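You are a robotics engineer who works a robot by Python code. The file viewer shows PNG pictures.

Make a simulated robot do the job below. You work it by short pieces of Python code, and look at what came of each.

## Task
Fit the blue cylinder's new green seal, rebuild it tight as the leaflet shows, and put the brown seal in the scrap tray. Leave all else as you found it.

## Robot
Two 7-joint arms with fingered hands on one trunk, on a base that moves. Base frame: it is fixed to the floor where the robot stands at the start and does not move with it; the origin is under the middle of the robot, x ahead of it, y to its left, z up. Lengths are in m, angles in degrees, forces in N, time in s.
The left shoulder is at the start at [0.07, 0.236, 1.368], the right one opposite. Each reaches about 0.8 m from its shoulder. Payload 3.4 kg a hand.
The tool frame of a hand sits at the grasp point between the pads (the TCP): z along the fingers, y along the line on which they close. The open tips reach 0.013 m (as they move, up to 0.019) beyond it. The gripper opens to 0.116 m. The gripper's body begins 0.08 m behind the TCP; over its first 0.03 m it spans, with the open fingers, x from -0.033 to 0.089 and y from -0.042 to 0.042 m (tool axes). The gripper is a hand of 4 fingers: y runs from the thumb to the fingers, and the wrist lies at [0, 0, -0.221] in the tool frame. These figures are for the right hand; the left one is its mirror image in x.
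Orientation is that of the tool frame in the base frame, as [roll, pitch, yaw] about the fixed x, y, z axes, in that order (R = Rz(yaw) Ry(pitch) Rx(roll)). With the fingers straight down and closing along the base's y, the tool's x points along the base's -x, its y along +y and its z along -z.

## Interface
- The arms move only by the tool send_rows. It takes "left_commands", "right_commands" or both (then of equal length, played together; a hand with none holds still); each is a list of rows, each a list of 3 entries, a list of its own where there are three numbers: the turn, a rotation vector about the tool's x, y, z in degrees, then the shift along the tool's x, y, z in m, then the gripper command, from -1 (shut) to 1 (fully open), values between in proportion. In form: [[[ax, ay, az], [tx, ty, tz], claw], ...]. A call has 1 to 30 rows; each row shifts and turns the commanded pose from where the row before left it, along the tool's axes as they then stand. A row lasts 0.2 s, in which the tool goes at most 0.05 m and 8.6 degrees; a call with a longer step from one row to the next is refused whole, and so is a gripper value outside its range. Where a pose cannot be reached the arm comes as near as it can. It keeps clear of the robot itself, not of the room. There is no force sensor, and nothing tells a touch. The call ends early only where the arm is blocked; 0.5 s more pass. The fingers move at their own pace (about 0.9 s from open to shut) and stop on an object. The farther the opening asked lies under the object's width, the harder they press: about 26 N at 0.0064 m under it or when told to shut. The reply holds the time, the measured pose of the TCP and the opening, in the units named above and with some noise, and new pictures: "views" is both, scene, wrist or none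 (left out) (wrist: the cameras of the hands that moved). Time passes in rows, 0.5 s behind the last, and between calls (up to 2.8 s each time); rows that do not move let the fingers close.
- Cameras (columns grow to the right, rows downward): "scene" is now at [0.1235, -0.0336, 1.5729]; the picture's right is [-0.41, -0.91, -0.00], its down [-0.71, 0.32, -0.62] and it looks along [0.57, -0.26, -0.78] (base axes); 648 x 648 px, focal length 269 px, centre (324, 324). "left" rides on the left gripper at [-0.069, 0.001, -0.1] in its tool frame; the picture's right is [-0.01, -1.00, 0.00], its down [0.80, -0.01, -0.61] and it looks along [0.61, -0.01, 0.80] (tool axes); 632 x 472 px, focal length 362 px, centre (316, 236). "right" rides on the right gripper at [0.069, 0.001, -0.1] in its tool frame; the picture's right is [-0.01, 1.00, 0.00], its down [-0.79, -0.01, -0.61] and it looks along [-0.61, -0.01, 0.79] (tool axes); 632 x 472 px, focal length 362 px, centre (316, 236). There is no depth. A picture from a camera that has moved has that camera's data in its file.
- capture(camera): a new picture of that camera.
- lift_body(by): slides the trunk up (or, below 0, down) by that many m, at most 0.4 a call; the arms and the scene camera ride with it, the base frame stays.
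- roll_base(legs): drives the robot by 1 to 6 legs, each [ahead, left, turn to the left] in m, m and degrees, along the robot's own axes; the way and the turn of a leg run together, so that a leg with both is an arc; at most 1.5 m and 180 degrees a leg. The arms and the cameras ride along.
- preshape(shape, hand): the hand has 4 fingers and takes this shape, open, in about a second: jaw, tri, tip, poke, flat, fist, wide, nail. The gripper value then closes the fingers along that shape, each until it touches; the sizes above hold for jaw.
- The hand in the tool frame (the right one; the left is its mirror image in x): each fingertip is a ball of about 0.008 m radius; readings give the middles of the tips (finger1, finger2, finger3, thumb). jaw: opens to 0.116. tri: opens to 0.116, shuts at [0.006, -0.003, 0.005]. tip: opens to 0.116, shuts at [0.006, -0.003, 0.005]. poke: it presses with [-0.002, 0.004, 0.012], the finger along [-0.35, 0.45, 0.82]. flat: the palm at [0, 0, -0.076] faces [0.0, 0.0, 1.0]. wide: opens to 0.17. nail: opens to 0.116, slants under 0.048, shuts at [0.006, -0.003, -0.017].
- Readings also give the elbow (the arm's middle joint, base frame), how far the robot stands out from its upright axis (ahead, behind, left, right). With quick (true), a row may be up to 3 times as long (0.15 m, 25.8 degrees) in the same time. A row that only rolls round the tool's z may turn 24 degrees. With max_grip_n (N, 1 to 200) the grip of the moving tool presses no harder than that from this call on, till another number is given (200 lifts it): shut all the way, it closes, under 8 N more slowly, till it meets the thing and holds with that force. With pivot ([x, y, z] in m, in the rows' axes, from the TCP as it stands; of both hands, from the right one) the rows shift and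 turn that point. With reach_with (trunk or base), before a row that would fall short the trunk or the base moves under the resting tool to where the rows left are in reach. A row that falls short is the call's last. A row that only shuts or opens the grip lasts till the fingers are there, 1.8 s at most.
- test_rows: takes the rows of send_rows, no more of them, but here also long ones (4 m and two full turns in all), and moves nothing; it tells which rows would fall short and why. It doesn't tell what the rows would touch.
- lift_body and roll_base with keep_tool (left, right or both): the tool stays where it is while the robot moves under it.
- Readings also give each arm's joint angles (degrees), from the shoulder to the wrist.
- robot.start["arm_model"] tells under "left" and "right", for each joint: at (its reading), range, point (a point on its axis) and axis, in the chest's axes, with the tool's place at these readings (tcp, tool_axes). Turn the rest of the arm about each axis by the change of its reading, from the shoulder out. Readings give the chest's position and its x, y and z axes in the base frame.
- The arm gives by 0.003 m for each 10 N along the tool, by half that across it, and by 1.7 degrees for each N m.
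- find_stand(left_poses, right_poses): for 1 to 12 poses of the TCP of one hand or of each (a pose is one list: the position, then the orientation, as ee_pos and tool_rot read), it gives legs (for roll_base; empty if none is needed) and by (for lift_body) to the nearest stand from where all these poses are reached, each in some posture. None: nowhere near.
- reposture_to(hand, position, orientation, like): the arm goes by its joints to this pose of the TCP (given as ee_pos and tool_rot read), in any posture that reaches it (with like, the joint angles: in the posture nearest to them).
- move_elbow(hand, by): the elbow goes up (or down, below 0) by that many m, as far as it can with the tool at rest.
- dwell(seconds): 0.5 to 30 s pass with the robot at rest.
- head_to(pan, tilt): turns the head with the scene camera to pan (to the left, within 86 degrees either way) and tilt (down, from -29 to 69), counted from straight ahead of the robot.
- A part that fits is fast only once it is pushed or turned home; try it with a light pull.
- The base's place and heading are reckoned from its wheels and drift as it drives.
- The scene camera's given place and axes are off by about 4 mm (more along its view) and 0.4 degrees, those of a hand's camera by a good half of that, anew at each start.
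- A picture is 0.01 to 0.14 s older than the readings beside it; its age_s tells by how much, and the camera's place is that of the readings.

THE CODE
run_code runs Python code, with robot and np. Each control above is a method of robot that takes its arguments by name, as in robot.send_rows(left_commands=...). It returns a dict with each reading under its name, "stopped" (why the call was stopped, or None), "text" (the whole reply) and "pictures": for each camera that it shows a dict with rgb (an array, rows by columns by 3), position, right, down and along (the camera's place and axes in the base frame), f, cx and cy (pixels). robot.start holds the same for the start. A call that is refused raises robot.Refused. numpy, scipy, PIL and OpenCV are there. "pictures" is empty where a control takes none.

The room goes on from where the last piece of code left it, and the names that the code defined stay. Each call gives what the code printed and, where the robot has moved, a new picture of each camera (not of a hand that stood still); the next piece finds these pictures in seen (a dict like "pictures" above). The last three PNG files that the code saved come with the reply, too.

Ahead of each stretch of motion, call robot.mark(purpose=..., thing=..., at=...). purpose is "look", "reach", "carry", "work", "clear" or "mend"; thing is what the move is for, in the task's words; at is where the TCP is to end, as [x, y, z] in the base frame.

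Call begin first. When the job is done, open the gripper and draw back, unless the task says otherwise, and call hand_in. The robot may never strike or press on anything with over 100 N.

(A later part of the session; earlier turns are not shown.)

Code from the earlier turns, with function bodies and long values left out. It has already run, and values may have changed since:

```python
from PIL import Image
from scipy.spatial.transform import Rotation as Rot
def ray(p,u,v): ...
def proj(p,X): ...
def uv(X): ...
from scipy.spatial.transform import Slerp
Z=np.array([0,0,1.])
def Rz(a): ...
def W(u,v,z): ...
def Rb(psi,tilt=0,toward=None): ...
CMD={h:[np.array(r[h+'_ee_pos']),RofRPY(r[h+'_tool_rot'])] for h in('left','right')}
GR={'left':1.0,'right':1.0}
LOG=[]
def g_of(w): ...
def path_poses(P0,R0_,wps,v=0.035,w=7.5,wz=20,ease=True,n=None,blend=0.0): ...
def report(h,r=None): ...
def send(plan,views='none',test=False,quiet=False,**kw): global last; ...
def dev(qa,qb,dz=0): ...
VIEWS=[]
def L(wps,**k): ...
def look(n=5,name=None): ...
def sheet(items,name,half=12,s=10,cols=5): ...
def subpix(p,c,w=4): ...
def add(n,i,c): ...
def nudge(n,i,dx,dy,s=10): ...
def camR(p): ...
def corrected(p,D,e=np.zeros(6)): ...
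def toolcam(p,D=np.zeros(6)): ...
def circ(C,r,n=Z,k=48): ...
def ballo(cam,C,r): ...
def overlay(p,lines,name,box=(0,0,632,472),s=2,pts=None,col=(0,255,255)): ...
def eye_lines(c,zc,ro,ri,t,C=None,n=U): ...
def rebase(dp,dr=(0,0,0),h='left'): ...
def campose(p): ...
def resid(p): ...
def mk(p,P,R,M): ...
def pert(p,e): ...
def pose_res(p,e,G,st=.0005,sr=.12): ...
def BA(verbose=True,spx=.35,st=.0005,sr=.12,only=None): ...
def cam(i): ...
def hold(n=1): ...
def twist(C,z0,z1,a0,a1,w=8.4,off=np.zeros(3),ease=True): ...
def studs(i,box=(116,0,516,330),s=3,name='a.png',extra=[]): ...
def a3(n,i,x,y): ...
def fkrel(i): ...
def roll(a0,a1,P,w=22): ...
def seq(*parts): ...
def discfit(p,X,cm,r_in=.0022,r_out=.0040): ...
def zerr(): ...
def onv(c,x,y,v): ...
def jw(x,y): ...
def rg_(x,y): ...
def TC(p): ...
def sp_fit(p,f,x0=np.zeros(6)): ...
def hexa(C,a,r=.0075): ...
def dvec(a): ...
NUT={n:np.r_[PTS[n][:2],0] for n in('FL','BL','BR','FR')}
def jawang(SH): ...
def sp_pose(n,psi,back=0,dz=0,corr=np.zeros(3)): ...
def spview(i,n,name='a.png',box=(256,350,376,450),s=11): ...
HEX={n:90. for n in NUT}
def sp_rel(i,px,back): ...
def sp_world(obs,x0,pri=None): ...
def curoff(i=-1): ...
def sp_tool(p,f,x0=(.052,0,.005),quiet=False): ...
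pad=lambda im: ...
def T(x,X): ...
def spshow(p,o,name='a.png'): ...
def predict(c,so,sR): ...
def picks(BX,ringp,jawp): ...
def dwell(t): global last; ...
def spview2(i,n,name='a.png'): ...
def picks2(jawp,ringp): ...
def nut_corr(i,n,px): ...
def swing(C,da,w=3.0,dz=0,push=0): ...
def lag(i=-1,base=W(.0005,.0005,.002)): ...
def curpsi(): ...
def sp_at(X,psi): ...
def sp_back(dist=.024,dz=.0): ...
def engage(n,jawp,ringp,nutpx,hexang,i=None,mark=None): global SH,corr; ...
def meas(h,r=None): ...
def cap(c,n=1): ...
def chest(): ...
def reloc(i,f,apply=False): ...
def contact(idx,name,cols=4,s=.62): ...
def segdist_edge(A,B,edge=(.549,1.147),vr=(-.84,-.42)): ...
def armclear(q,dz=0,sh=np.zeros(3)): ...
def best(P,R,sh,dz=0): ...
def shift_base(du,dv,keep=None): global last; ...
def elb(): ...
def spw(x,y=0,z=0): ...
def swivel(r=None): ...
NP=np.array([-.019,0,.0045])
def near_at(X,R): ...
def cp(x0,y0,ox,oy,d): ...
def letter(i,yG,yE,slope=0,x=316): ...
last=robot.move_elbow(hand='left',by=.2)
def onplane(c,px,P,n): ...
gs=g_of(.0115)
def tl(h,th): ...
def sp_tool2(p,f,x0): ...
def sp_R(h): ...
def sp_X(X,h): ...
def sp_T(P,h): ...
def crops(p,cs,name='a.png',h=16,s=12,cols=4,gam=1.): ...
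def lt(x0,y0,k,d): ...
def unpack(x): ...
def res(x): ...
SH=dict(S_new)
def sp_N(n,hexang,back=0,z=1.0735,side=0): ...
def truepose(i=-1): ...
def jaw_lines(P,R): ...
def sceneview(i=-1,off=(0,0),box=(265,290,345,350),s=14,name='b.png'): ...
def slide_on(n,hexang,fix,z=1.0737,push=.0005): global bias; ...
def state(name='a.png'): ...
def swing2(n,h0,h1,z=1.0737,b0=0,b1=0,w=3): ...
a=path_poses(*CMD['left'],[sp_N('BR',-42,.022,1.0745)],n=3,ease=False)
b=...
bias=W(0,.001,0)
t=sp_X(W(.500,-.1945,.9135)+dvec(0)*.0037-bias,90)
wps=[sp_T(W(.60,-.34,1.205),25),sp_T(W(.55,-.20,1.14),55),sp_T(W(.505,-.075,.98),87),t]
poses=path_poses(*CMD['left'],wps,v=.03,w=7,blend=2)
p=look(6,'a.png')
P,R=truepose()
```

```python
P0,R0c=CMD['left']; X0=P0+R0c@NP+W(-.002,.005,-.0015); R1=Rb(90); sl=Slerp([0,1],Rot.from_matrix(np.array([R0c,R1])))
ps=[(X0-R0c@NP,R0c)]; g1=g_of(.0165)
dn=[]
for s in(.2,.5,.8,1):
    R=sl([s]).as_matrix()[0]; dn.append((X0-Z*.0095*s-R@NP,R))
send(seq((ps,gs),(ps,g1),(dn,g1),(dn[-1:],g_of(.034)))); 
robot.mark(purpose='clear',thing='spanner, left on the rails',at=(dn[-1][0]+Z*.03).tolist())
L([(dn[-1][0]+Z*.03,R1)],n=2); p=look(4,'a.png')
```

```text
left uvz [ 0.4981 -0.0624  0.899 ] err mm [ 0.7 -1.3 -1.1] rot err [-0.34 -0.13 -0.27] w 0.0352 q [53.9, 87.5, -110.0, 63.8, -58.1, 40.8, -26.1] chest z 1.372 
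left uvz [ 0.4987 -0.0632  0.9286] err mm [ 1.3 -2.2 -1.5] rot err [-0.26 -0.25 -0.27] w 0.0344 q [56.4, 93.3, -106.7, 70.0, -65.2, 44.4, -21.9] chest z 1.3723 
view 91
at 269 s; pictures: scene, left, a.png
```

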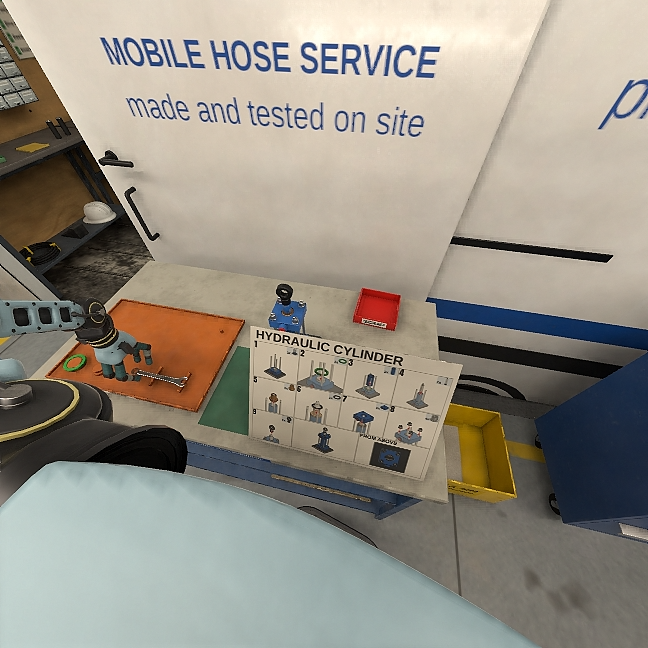

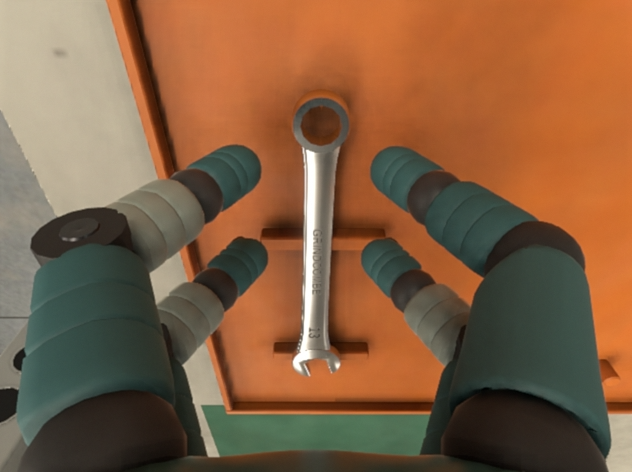

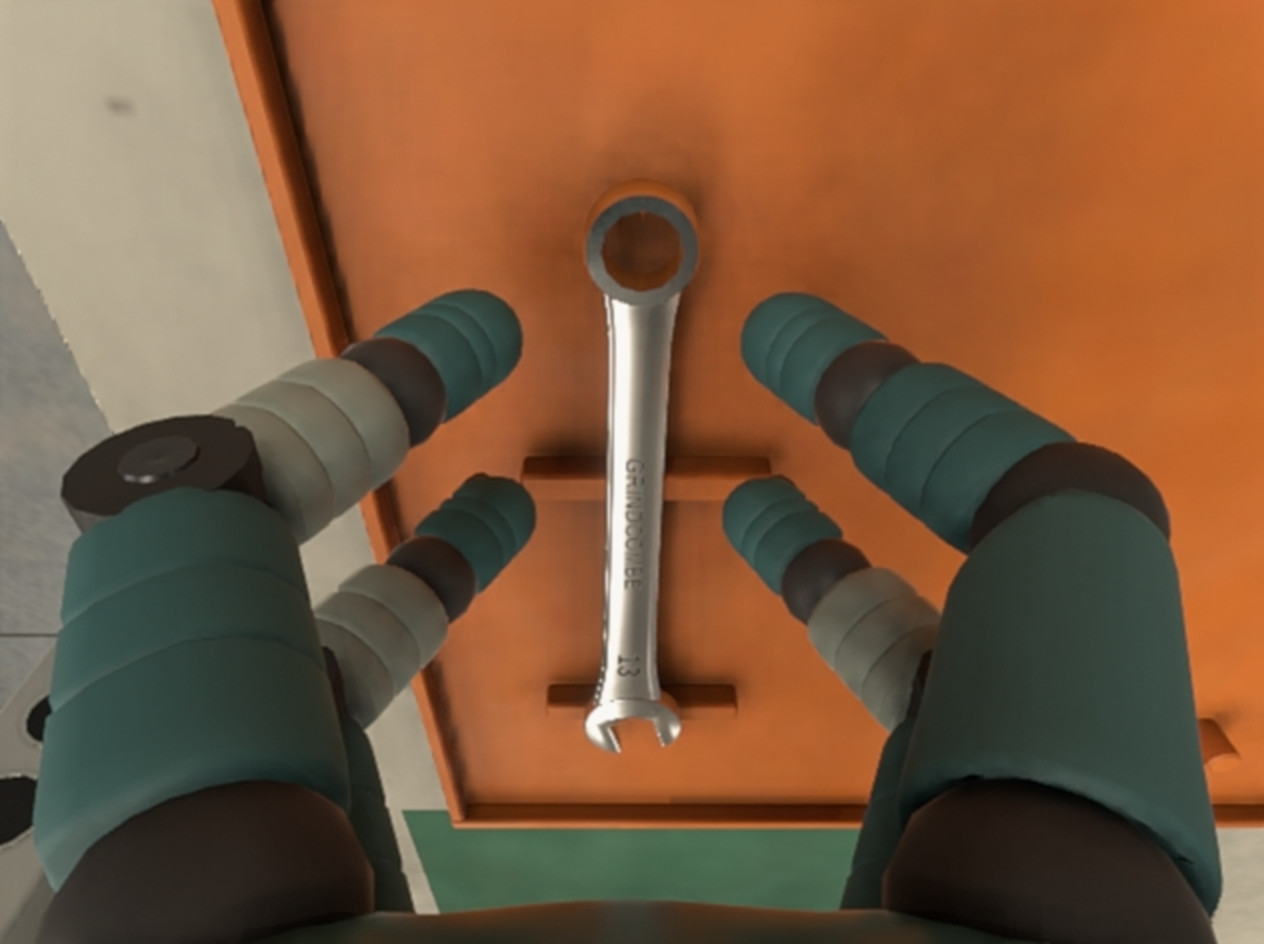

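```python
HEX.update(FL=140,FR=130,BL=130,BR=127)
FP=np.array([.019,0,0]); NPp=np.array([-.019,0,0]); bias=W(0,-.001,0)
def nutpose(n,psi,z,pair): R=Rb(psi); return (NUT[n]+Z*z-R@pair-bias,R)
t=nutpose('BL',10,1.100,FP)
robot.mark(purpose='reach',thing='back-left flange nut',at=nutpose('BL',10,1.079,FP)[0].tolist())
wps=[(W(.53,-.10,1.0),Rb(80)),(W(.70,-.31,1.15),Rb(28)),(t[0]+Z*.04,t[1]),t]
L(wps,v=.045,w=8,blend=1.2,g=g_of(.026)); p=look(6,'a.png')
def nutview(n,i=-1,z=1.0755,box=None,name='b.png',s=12):
    i=i%len(VIEWS); VIEWS[i]['load']=20; c=cam(i); q=proj(c,NUT[n]+Z*z); x,y=int(q[0]),int(q[1]); box=(x-45,y-50,x+45,y+30)
    overlay(c,[proj(c,hexa(NUT[n]+Z*z,HEX[n]))],name,box,s); print('box',box,'pred',q.round(1)); return lambda X,Y:(box[0]+X/s,box[1]+Y/s)
bk=nutview('BL')
```

```text
left uvz [ 0.7187 -0.4253  1.101 ] err mm [-1.5 -3.6  1. ] rot err [ 0.   -0.   -0.17] w 0.0261 q [81.5, 55.0, -85.3, 78.4, -94.4, 86.7, -44.4] chest z 1.3671 
view 92
box (263, 172, 353, 252) pred [308.2 222.5]
at 272 s; pictures: scene, left, a.png, b.png
```

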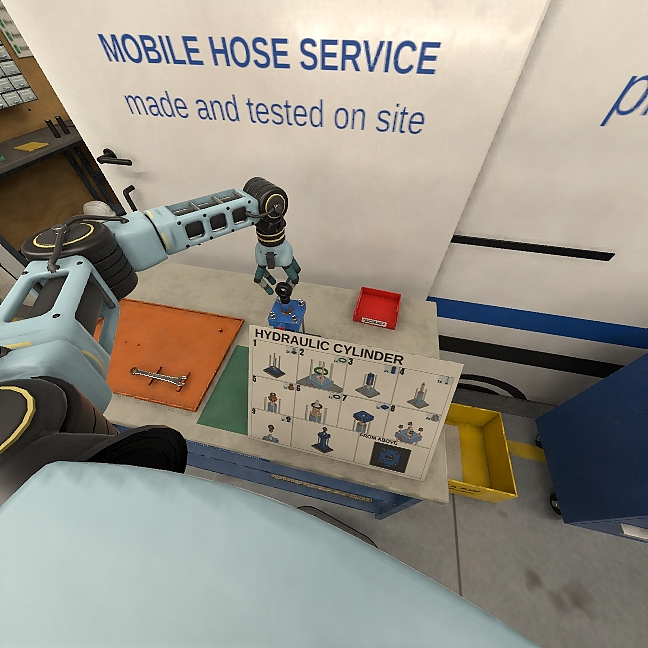

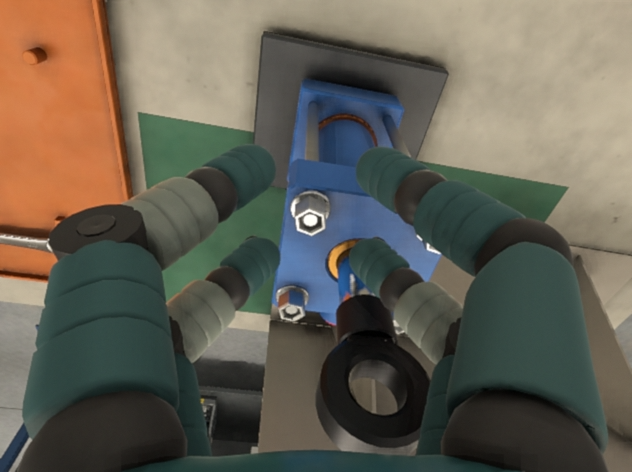

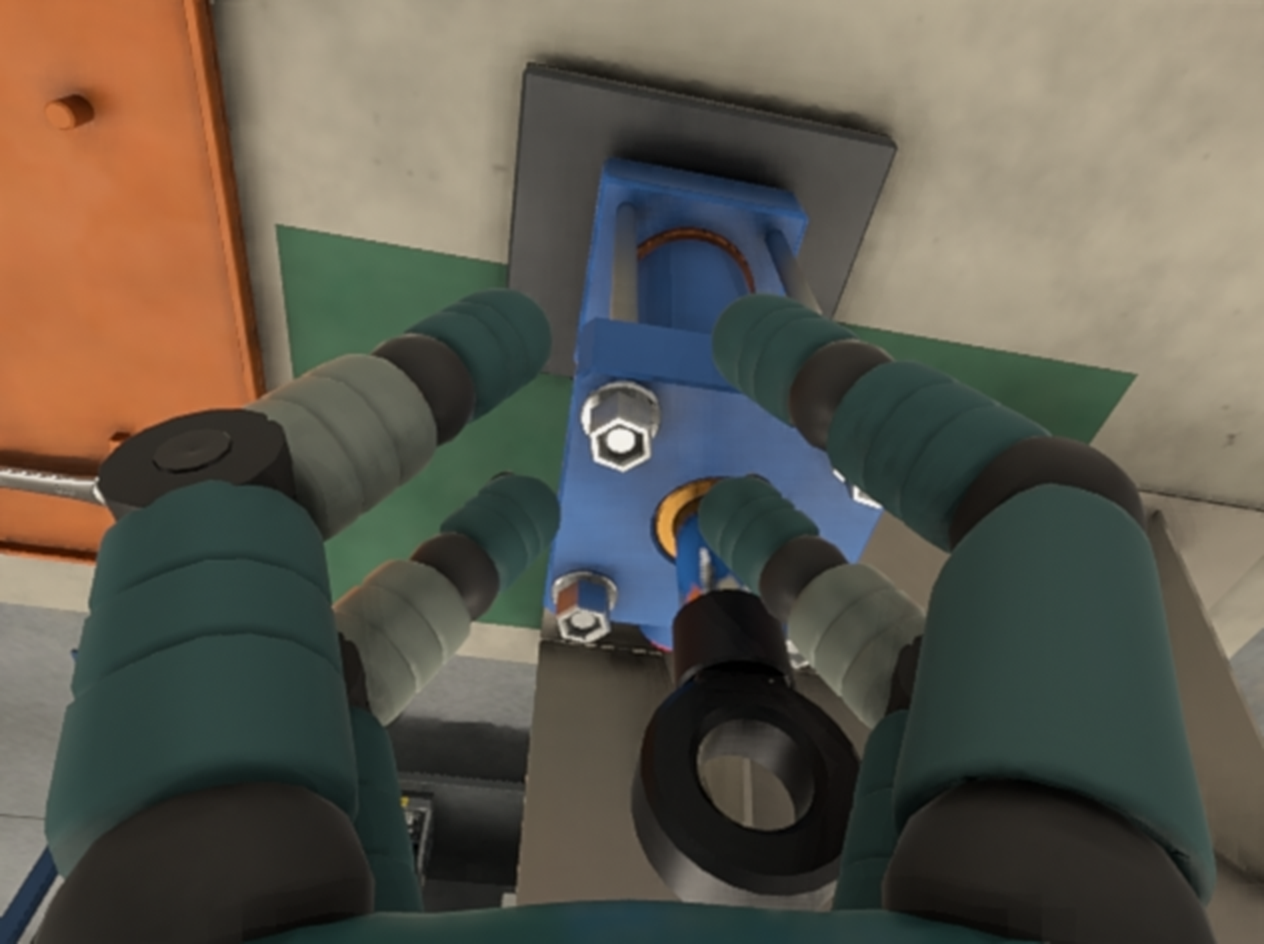

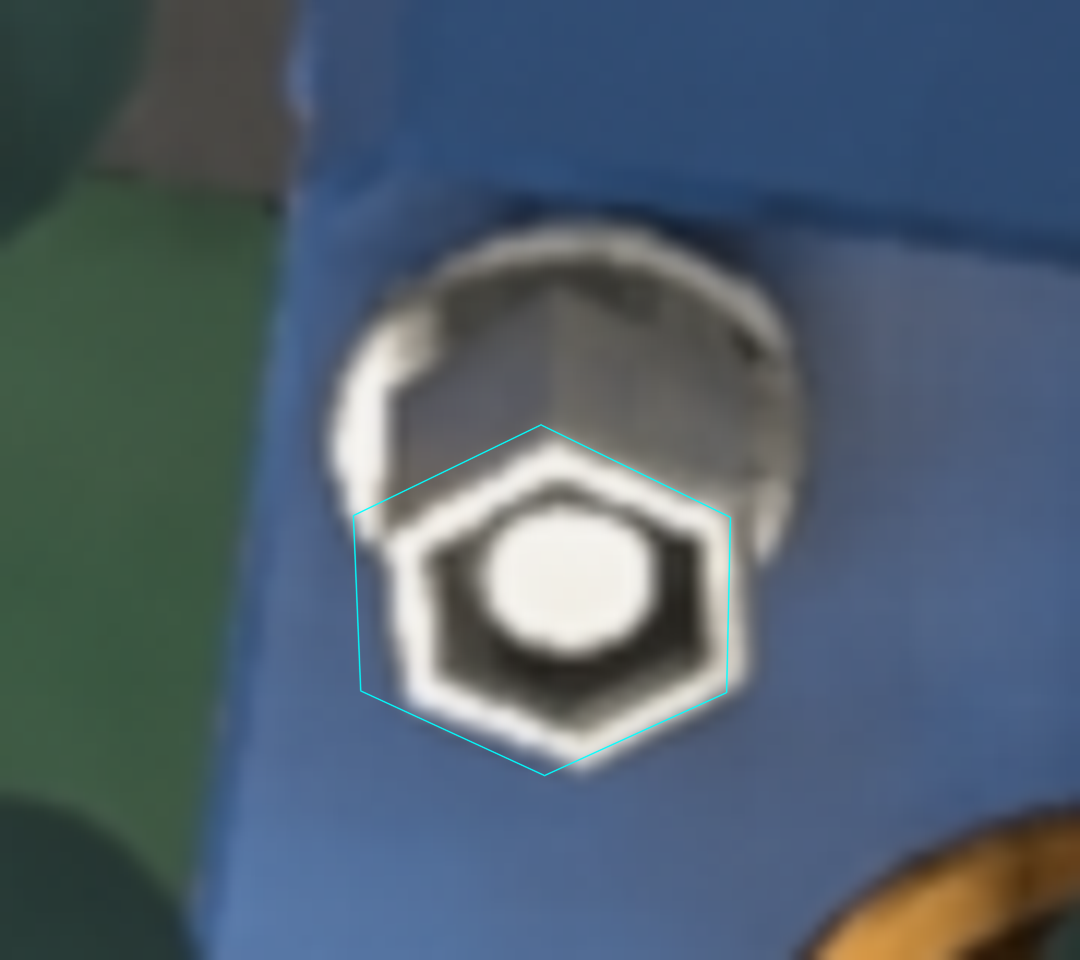

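```python
def nutfix(n,px,z,i=-1):
    "sets bias so that commands land on the nut as the camera sees it"
    global bias
    i=i%len(VIEWS); P,R=truepose(i); o,d=ray(TC(VIEWS[i]),*px); o=P+R@o; d=R@d; X=o+d*(z-o[2])/d[2]
    Pc,Rc=VIEWS[i]['cmd']; Xc=Pc+Rc@(R.T@(X-P))      # the nut in command space
    bias=np.r_[(NUT[n]-Xc)[:2],P[2]-Pc[2]]; print('nut seen at',uv(X),'bias',(uv(bias)*1000).round(1))
nutfix('BL',bk(568,607),1.0762)
def spin(rows,pair,**kw):
    "rows: (dpsi, dz, grip) about the vertical through the pinching pair"
    global last
    out=[[[0,0,float(-a)],[0,0,float(-dz)],float(g)] for a,dz,g in rows]
    for k in range(0,len(out),30):
        last=robot.send_rows(left_commands=out[k:k+30],pivot=[float(x) for x in pair],**kw)
        P,R=CMD['left']; C=P+R@pair
        for a,dz,g in rows[k:k+30]:
            R=R@Rz(-a); C=C-R[:,2]*dz; GR['left']=g
        CMD['left']=[C-R@pair,R]; LOG.append(({h:(CMD[h][0].copy(),CMD[h][1].copy()) for h in CMD},{k_:v for k_,v in last.items() if k_!='pictures'}))
        if last['stopped']: print('STOPPED',last['text']); break
def turn(a,g,w=16):
    n=int(np.ceil(abs(a)/w+.9)); wt=np.ones(n); wt[0]=wt[-1]=.55
    return [(a*x/wt.sum(),0,g) for x in wt]
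go_,gc=g_of(.022),g_of(.006)
robot.mark(purpose='work',thing='unscrew the back-left flange nut',at=nutpose('BL',82,1.079,FP)[0].tolist())
L([nutpose('BL',12,1.0785,FP)],n=3,g=go_,ease=False); p=look(3)
spin([(0,0,gc)],FP,max_grip_n=5); print(last['left_grip_width'],last['left_fingertips']); p=look(3)
spin(turn(68,gc),FP); report('left'); print(last['left_fingertips']); p=look(3)
Image.fromarray(np.hstack([overlay(VIEWS[i],[],None,(255,190,375,320),4.3) for i in(-3,-2,-1)])).save('a.png')
```

```text
nut seen at [ 0.7022 -0.4269  1.0762] bias [-1.8 -3.1  0.6]
left uvz [ 0.723  -0.4239  1.0763] err mm [ 1.1 -4.9 -1.6] rot err [ 0.    0.2  -0.27] w 0.0218 q [79.2, 54.1, -85.8, 76.2, -95.0, 84.0, -43.7] chest z 1.3671 
view 93
0.0096 [[-0.0198, 0.0061, 0.0017], [0.0193, 0.0136, 0.0041], [0.0189, -0.014, 0.0035], [-0.0177, -0.008, 0.0029]]
view 94
Traceback (most recent call last):
  File "code162", line 26, in <module>
    spin(turn(68,gc),FP); report('left'); print(last['left_fingertips']); p=look(3)
    ~~~~^^^^^^^^^^^^^^^^
  File "code162", line 13, in spin
    last=robot.send_rows(left_commands=out[k:k+30],pivot=[float(x) for x in pair],**kw)
Refused: row 2 steps farther than a row can; nothing moved
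at 275 s; pictures: scene, left
```

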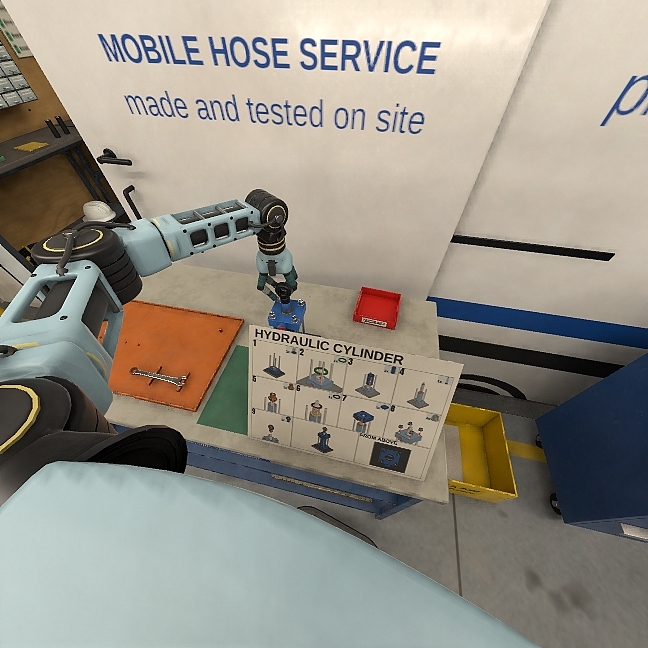

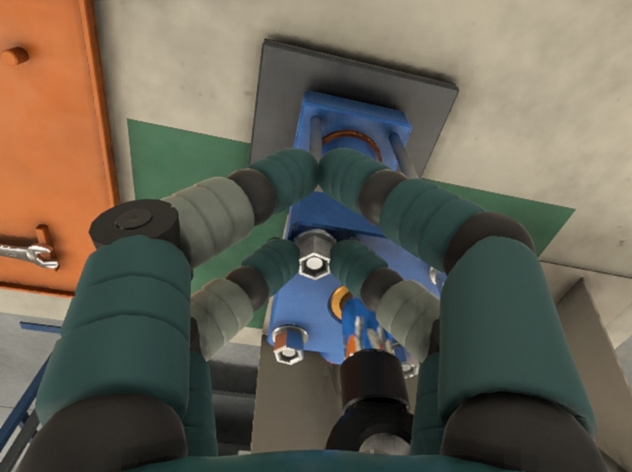

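```python
def turn(a,g,w=8.5,dz=0):
    n=int(np.ceil(abs(a)/w+.7)); wt=np.ones(n); wt[0]=wt[-1]=.65
    return [(a*x/wt.sum(),dz*x/wt.sum(),g) for x in wt]
spin(turn(68,gc,dz=.001),FP); report('left'); print(last['left_fingertips']); p=look(3)
Image.fromarray(np.hstack([overlay(VIEWS[i],[],None,(255,190,375,320),4.3) for i in(-3,-2,-1)])).save('a.png')
```

```text
left uvz [ 0.7064 -0.407   1.0793] err mm [-0.2 -2.8  0.4] rot err [-0.3  -0.2  -0.37] w 0.0093 q [76.7, 59.0, -83.0, 81.7, -96.2, 84.2, 24.6] chest z 1.3671 
[[-0.0198, 0.0061, 0.0017], [0.0193, 0.0136, 0.0041], [0.0189, -0.0124, 0.0041], [-0.0177, -0.008, 0.0029]]
view 95
at 277 s; pictures: scene, left, a.png
```

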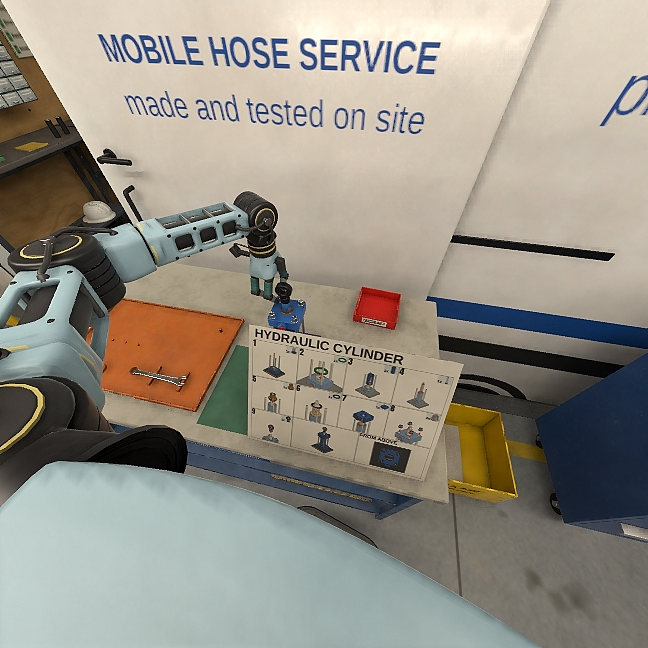

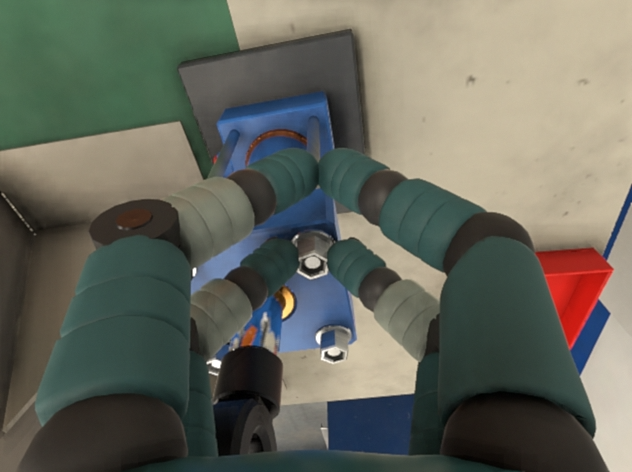

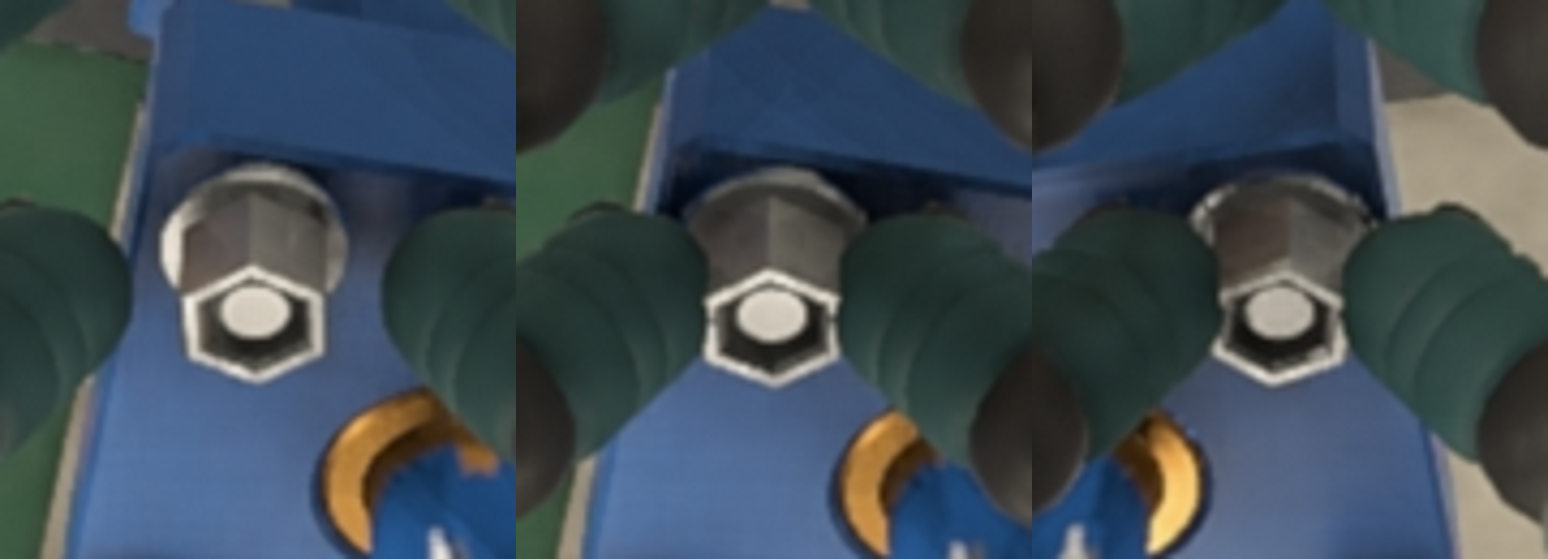

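```python
spin([(0,0,go_)]+turn(-88,go_),FP); p=look(3)
spin([(0,0,gc)],FP); p=look(3); print(last['left_fingertips'])
spin(turn(90,gc,dz=.0005),FP); report('left'); p=look(3)
Image.fromarray(np.hstack([overlay(VIEWS[i],[],None,(290,220,340,290),7.8) for i in(94,-3,-2,-1)])).save('a.png')
```

```text
view 96
view 97
[[-0.0186, 0.0067, 0.0016], [0.019, 0.0121, 0.0031], [0.0189, -0.0149, 0.0055], [-0.0188, -0.0077, 0.0023]]
left uvz [ 0.7049 -0.4075  1.0792] err mm [-1.  -3.4 -0.2] rot err [-0.22 -0.02 -0.17] w 0.0088 q [75.7, 59.1, -82.3, 81.8, -96.5, 84.2, 26.7] chest z 1.3722 
view 98
at 286 s; pictures: scene, a.png
```

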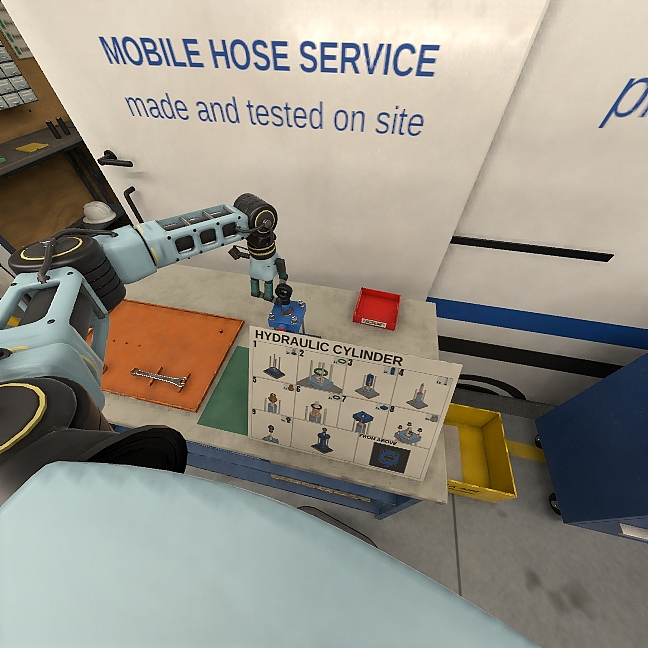

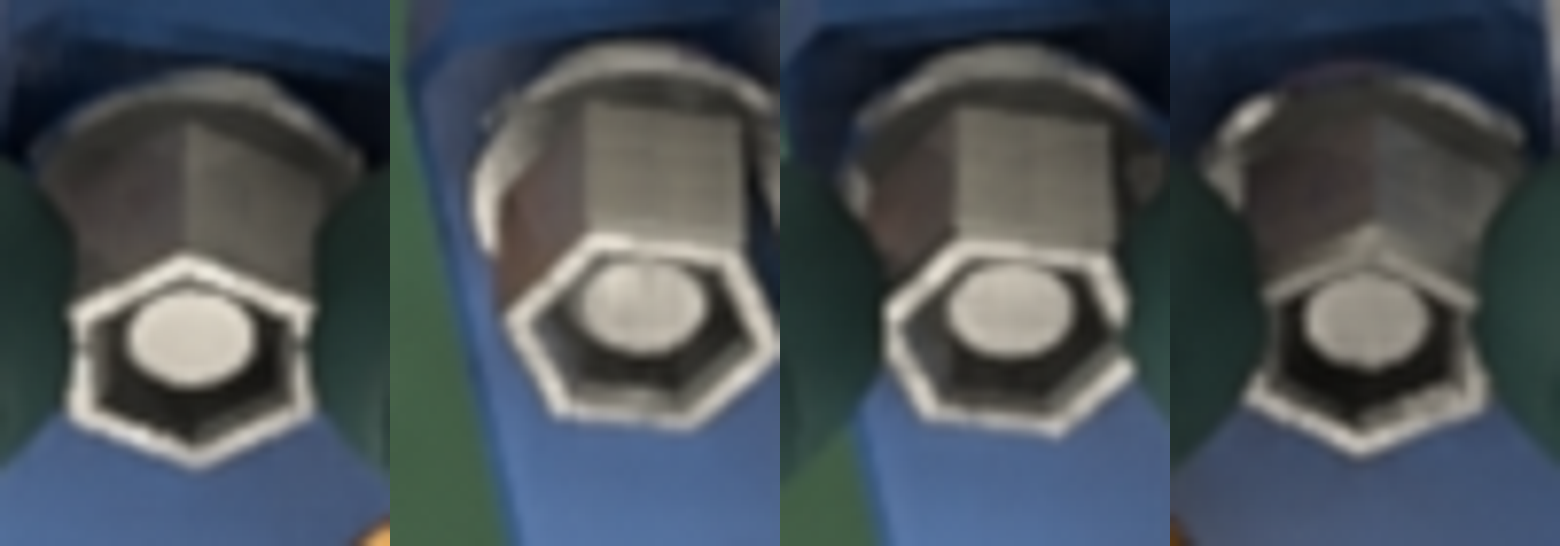

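```python
gc=g_of(.004)
spin([(0,0,go_)]+turn(-64,go_,dz=-.0015),FP); p=look(3)
spin([(0,0,gc)],FP,max_grip_n=22); p=look(3); print(last['left_fingertips'])
spin(turn(42,gc),FP); report('left'); p=look(3); print(last['left_fingertips'])
Image.fromarray(np.hstack([overlay(VIEWS[i],[],None,(285,220,345,290),7.8) for i in(-3,-2,-1)])).save('a.png')
```

```text
view 99
view 100
[[-0.0194, 0.0043, 0.0012], [0.0189, 0.0099, 0.003], [0.0189, -0.0123, 0.0042], [-0.0183, -0.0037, 0.0014]]
left uvz [ 0.7108 -0.409   1.077 ] err mm [-2.  -2.5 -0.9] rot err [-0.07  0.07 -0.37] w 0.0081 q [76.5, 57.5, -83.2, 79.3, -96.1, 84.0, 3.8] chest z 1.3693 
view 101
[[-0.0194, 0.0043, 0.0012], [0.0189, 0.0099, 0.003], [0.0187, -0.0112, 0.0026], [-0.0183, -0.0037, 0.0014]]
at 292 s; pictures: scene, left, a.png
```

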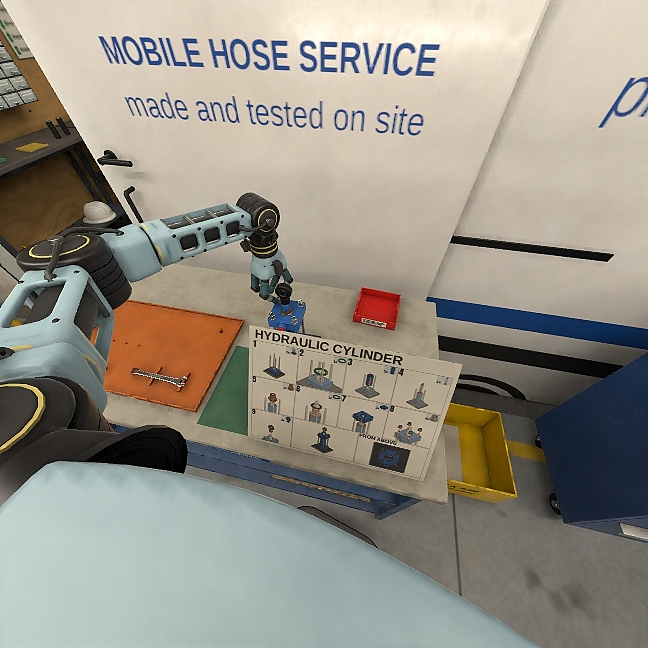

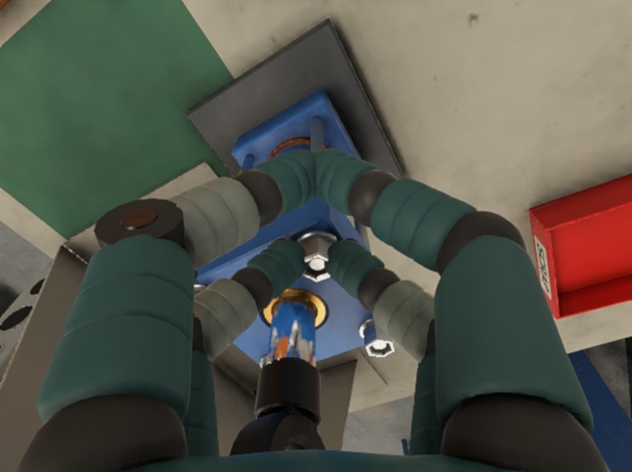

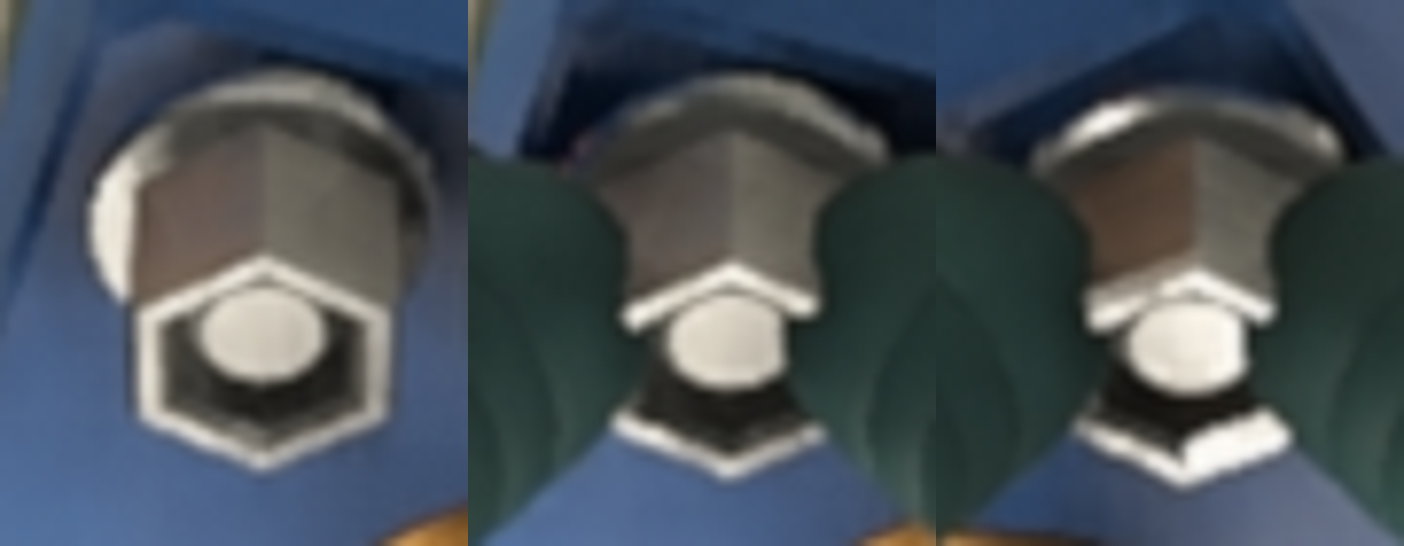

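```python
spin(turn(26,gc)+[(0,0,go_)]+turn(-98,go_),FP); p=look(3); ia=len(VIEWS)-1
spin([(0,0,gc)],FP); p=look(3)
spin(turn(98,gc,dz=.0005),FP); report('left'); p=look(3,'b.png')
spin([(0,0,go_)],FP); p=look(3)
Image.fromarray(np.hstack([overlay(VIEWS[i],[],None,(288,220,342,290),7.3) for i in(-4,-3,-2,-1)])).save('a.png')
```

```text
view 102
view 103
left uvz [ 0.7042 -0.4089  1.0779] err mm [-0.4 -4.9 -0.5] rot err [ 0.18  0.26 -0.47] w 0.01 q [75.9, 58.8, -82.8, 81.4, -96.3, 84.2, 30.3] chest z 1.371 
view 104
view 105
at 308 s; pictures: scene, left, b.png, a.png
```

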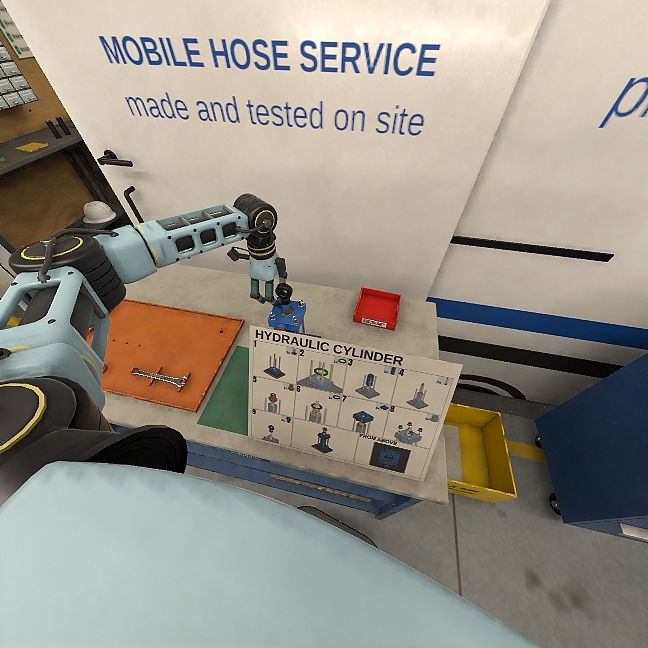

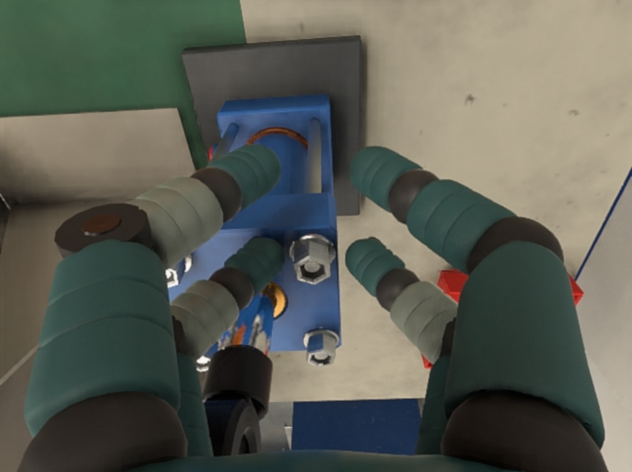

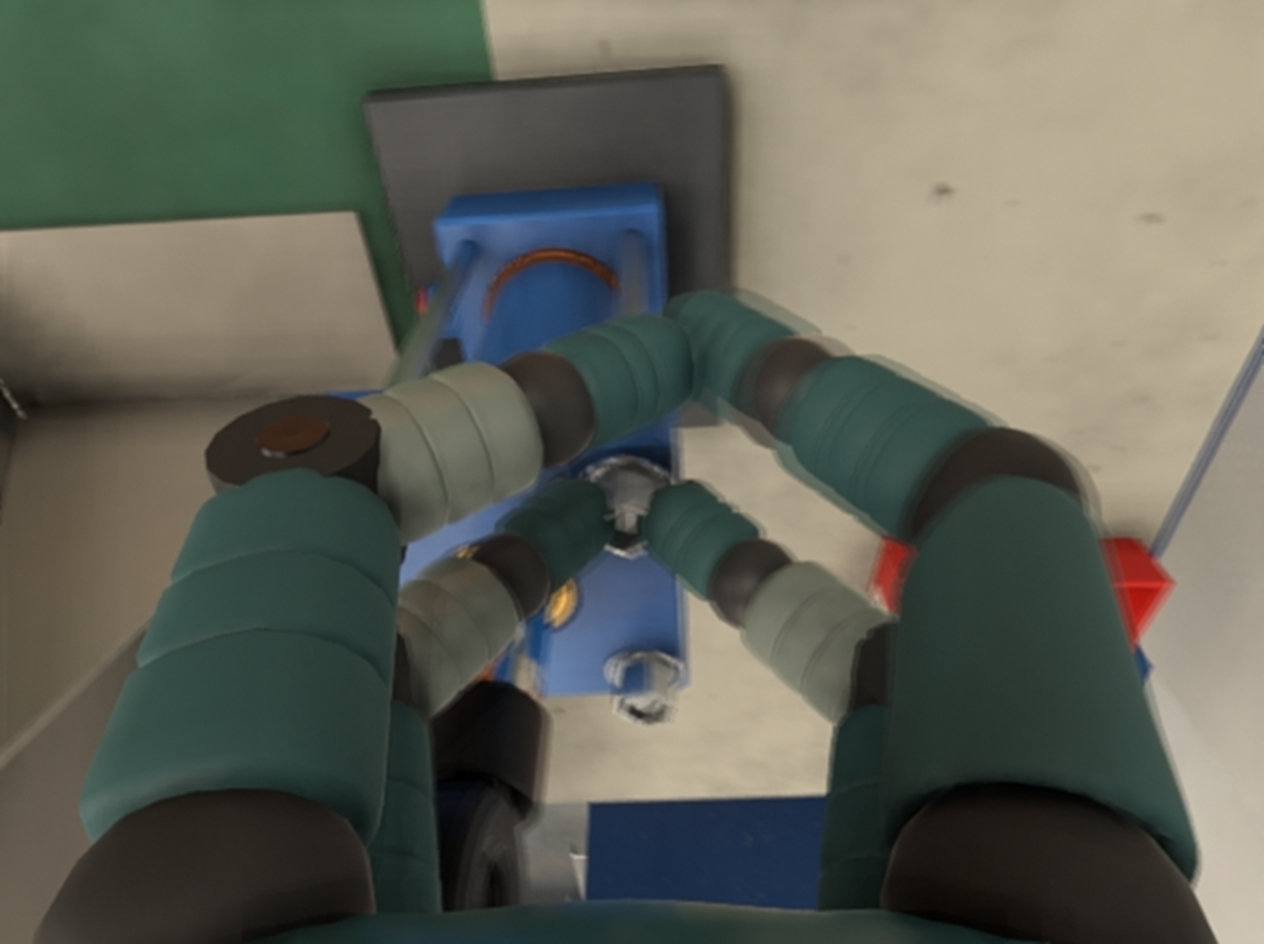

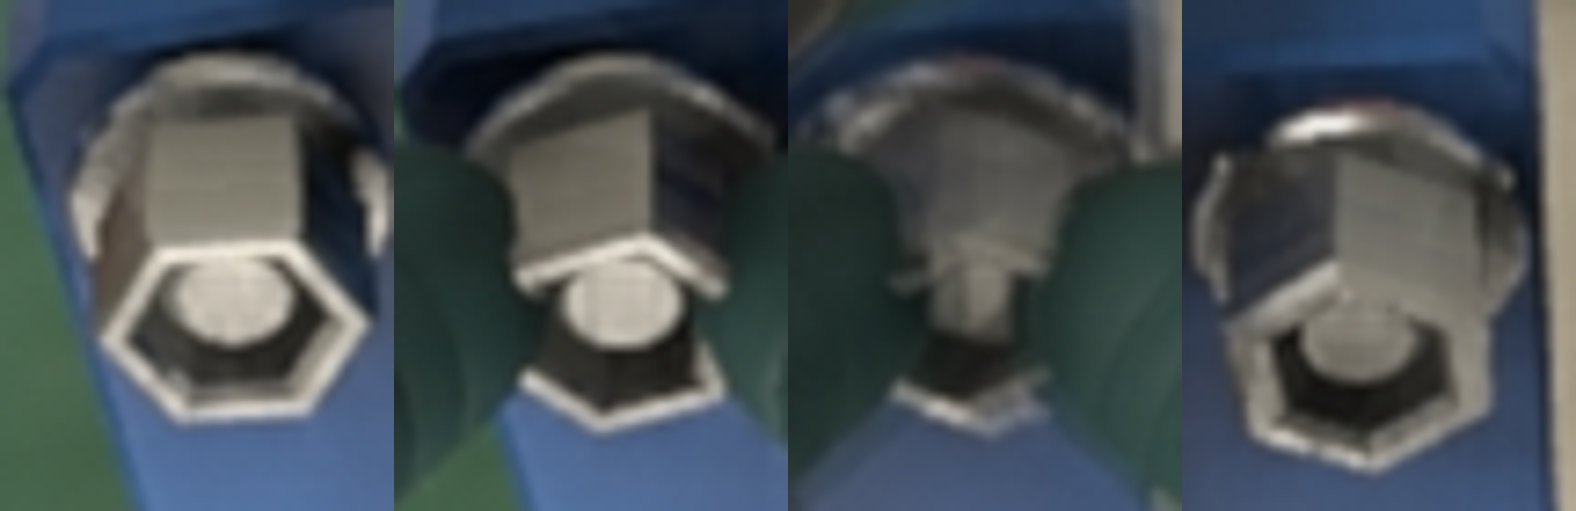

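```python
def cycle(pair,a=98,lift=.0025,rise=.0004,f=14,sg=1):
    spin([(0,0,go_)]+turn(-a*sg,go_,dz=-cycle.up+rise*sg)+[(0,0,gc)]+turn(a*sg,gc,dz=lift),pair,max_grip_n=f); cycle.up=lift
cycle.up=0; t0=last['time_s']
for k in range(3):
    cycle(FP); print(last['time_s']-t0,np.round(np.array(last['left_fingertips'])*1000,1).tolist()); report('left'); p=look(1)
Image.fromarray(np.hstack([overlay(VIEWS[i],[],None,(284,215,348,290),7.3) for i in(-3,-2,-1)])).save('a.png')
```

```text
6.800000000000011 [[-19.1, 10.0, 4.5], [19.0, 11.8, 5.7], [19.1, -7.9, 4.2], [-17.8, -10.1, 4.8]]
left uvz [ 0.7038 -0.4047  1.0778] err mm [-0.8 -0.7 -3.5] rot err [ 0.07 -0.12 -0.27] w 0.0032 q [75.6, 59.3, -81.9, 82.1, -96.9, 84.5, 30.8] chest z 1.3705 
view 106
18.600000000000023 [[-19.3, 2.5, -0.2], [18.8, 12.4, 4.3], [19.4, -11.2, 4.3], [-18.4, -5.1, 1.1]]
left uvz [ 0.7026 -0.4059  1.0783] err mm [-2.  -1.9 -3.4] rot err [-0.   -0.   -0.37] w 0.0088 q [76.0, 59.5, -82.7, 82.5, -96.4, 84.2, 30.9] chest z 1.3695 
view 107
30.600000000000023 [[-18.7, 4.9, 0.6], [19.0, 11.0, 2.8], [19.5, -9.5, 3.9], [-17.9, -6.4, 1.4]]
left uvz [ 0.7037 -0.4024  1.0779] err mm [-0.9  1.6 -4.2] rot err [ 0.19 -0.06 -0.17] w 0.0093 q [75.2, 59.6, -81.5, 82.6, -97.2, 84.8, 31.1] chest z 1.3693 
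view 108
at 339 s; pictures: scene, left, a.png
```

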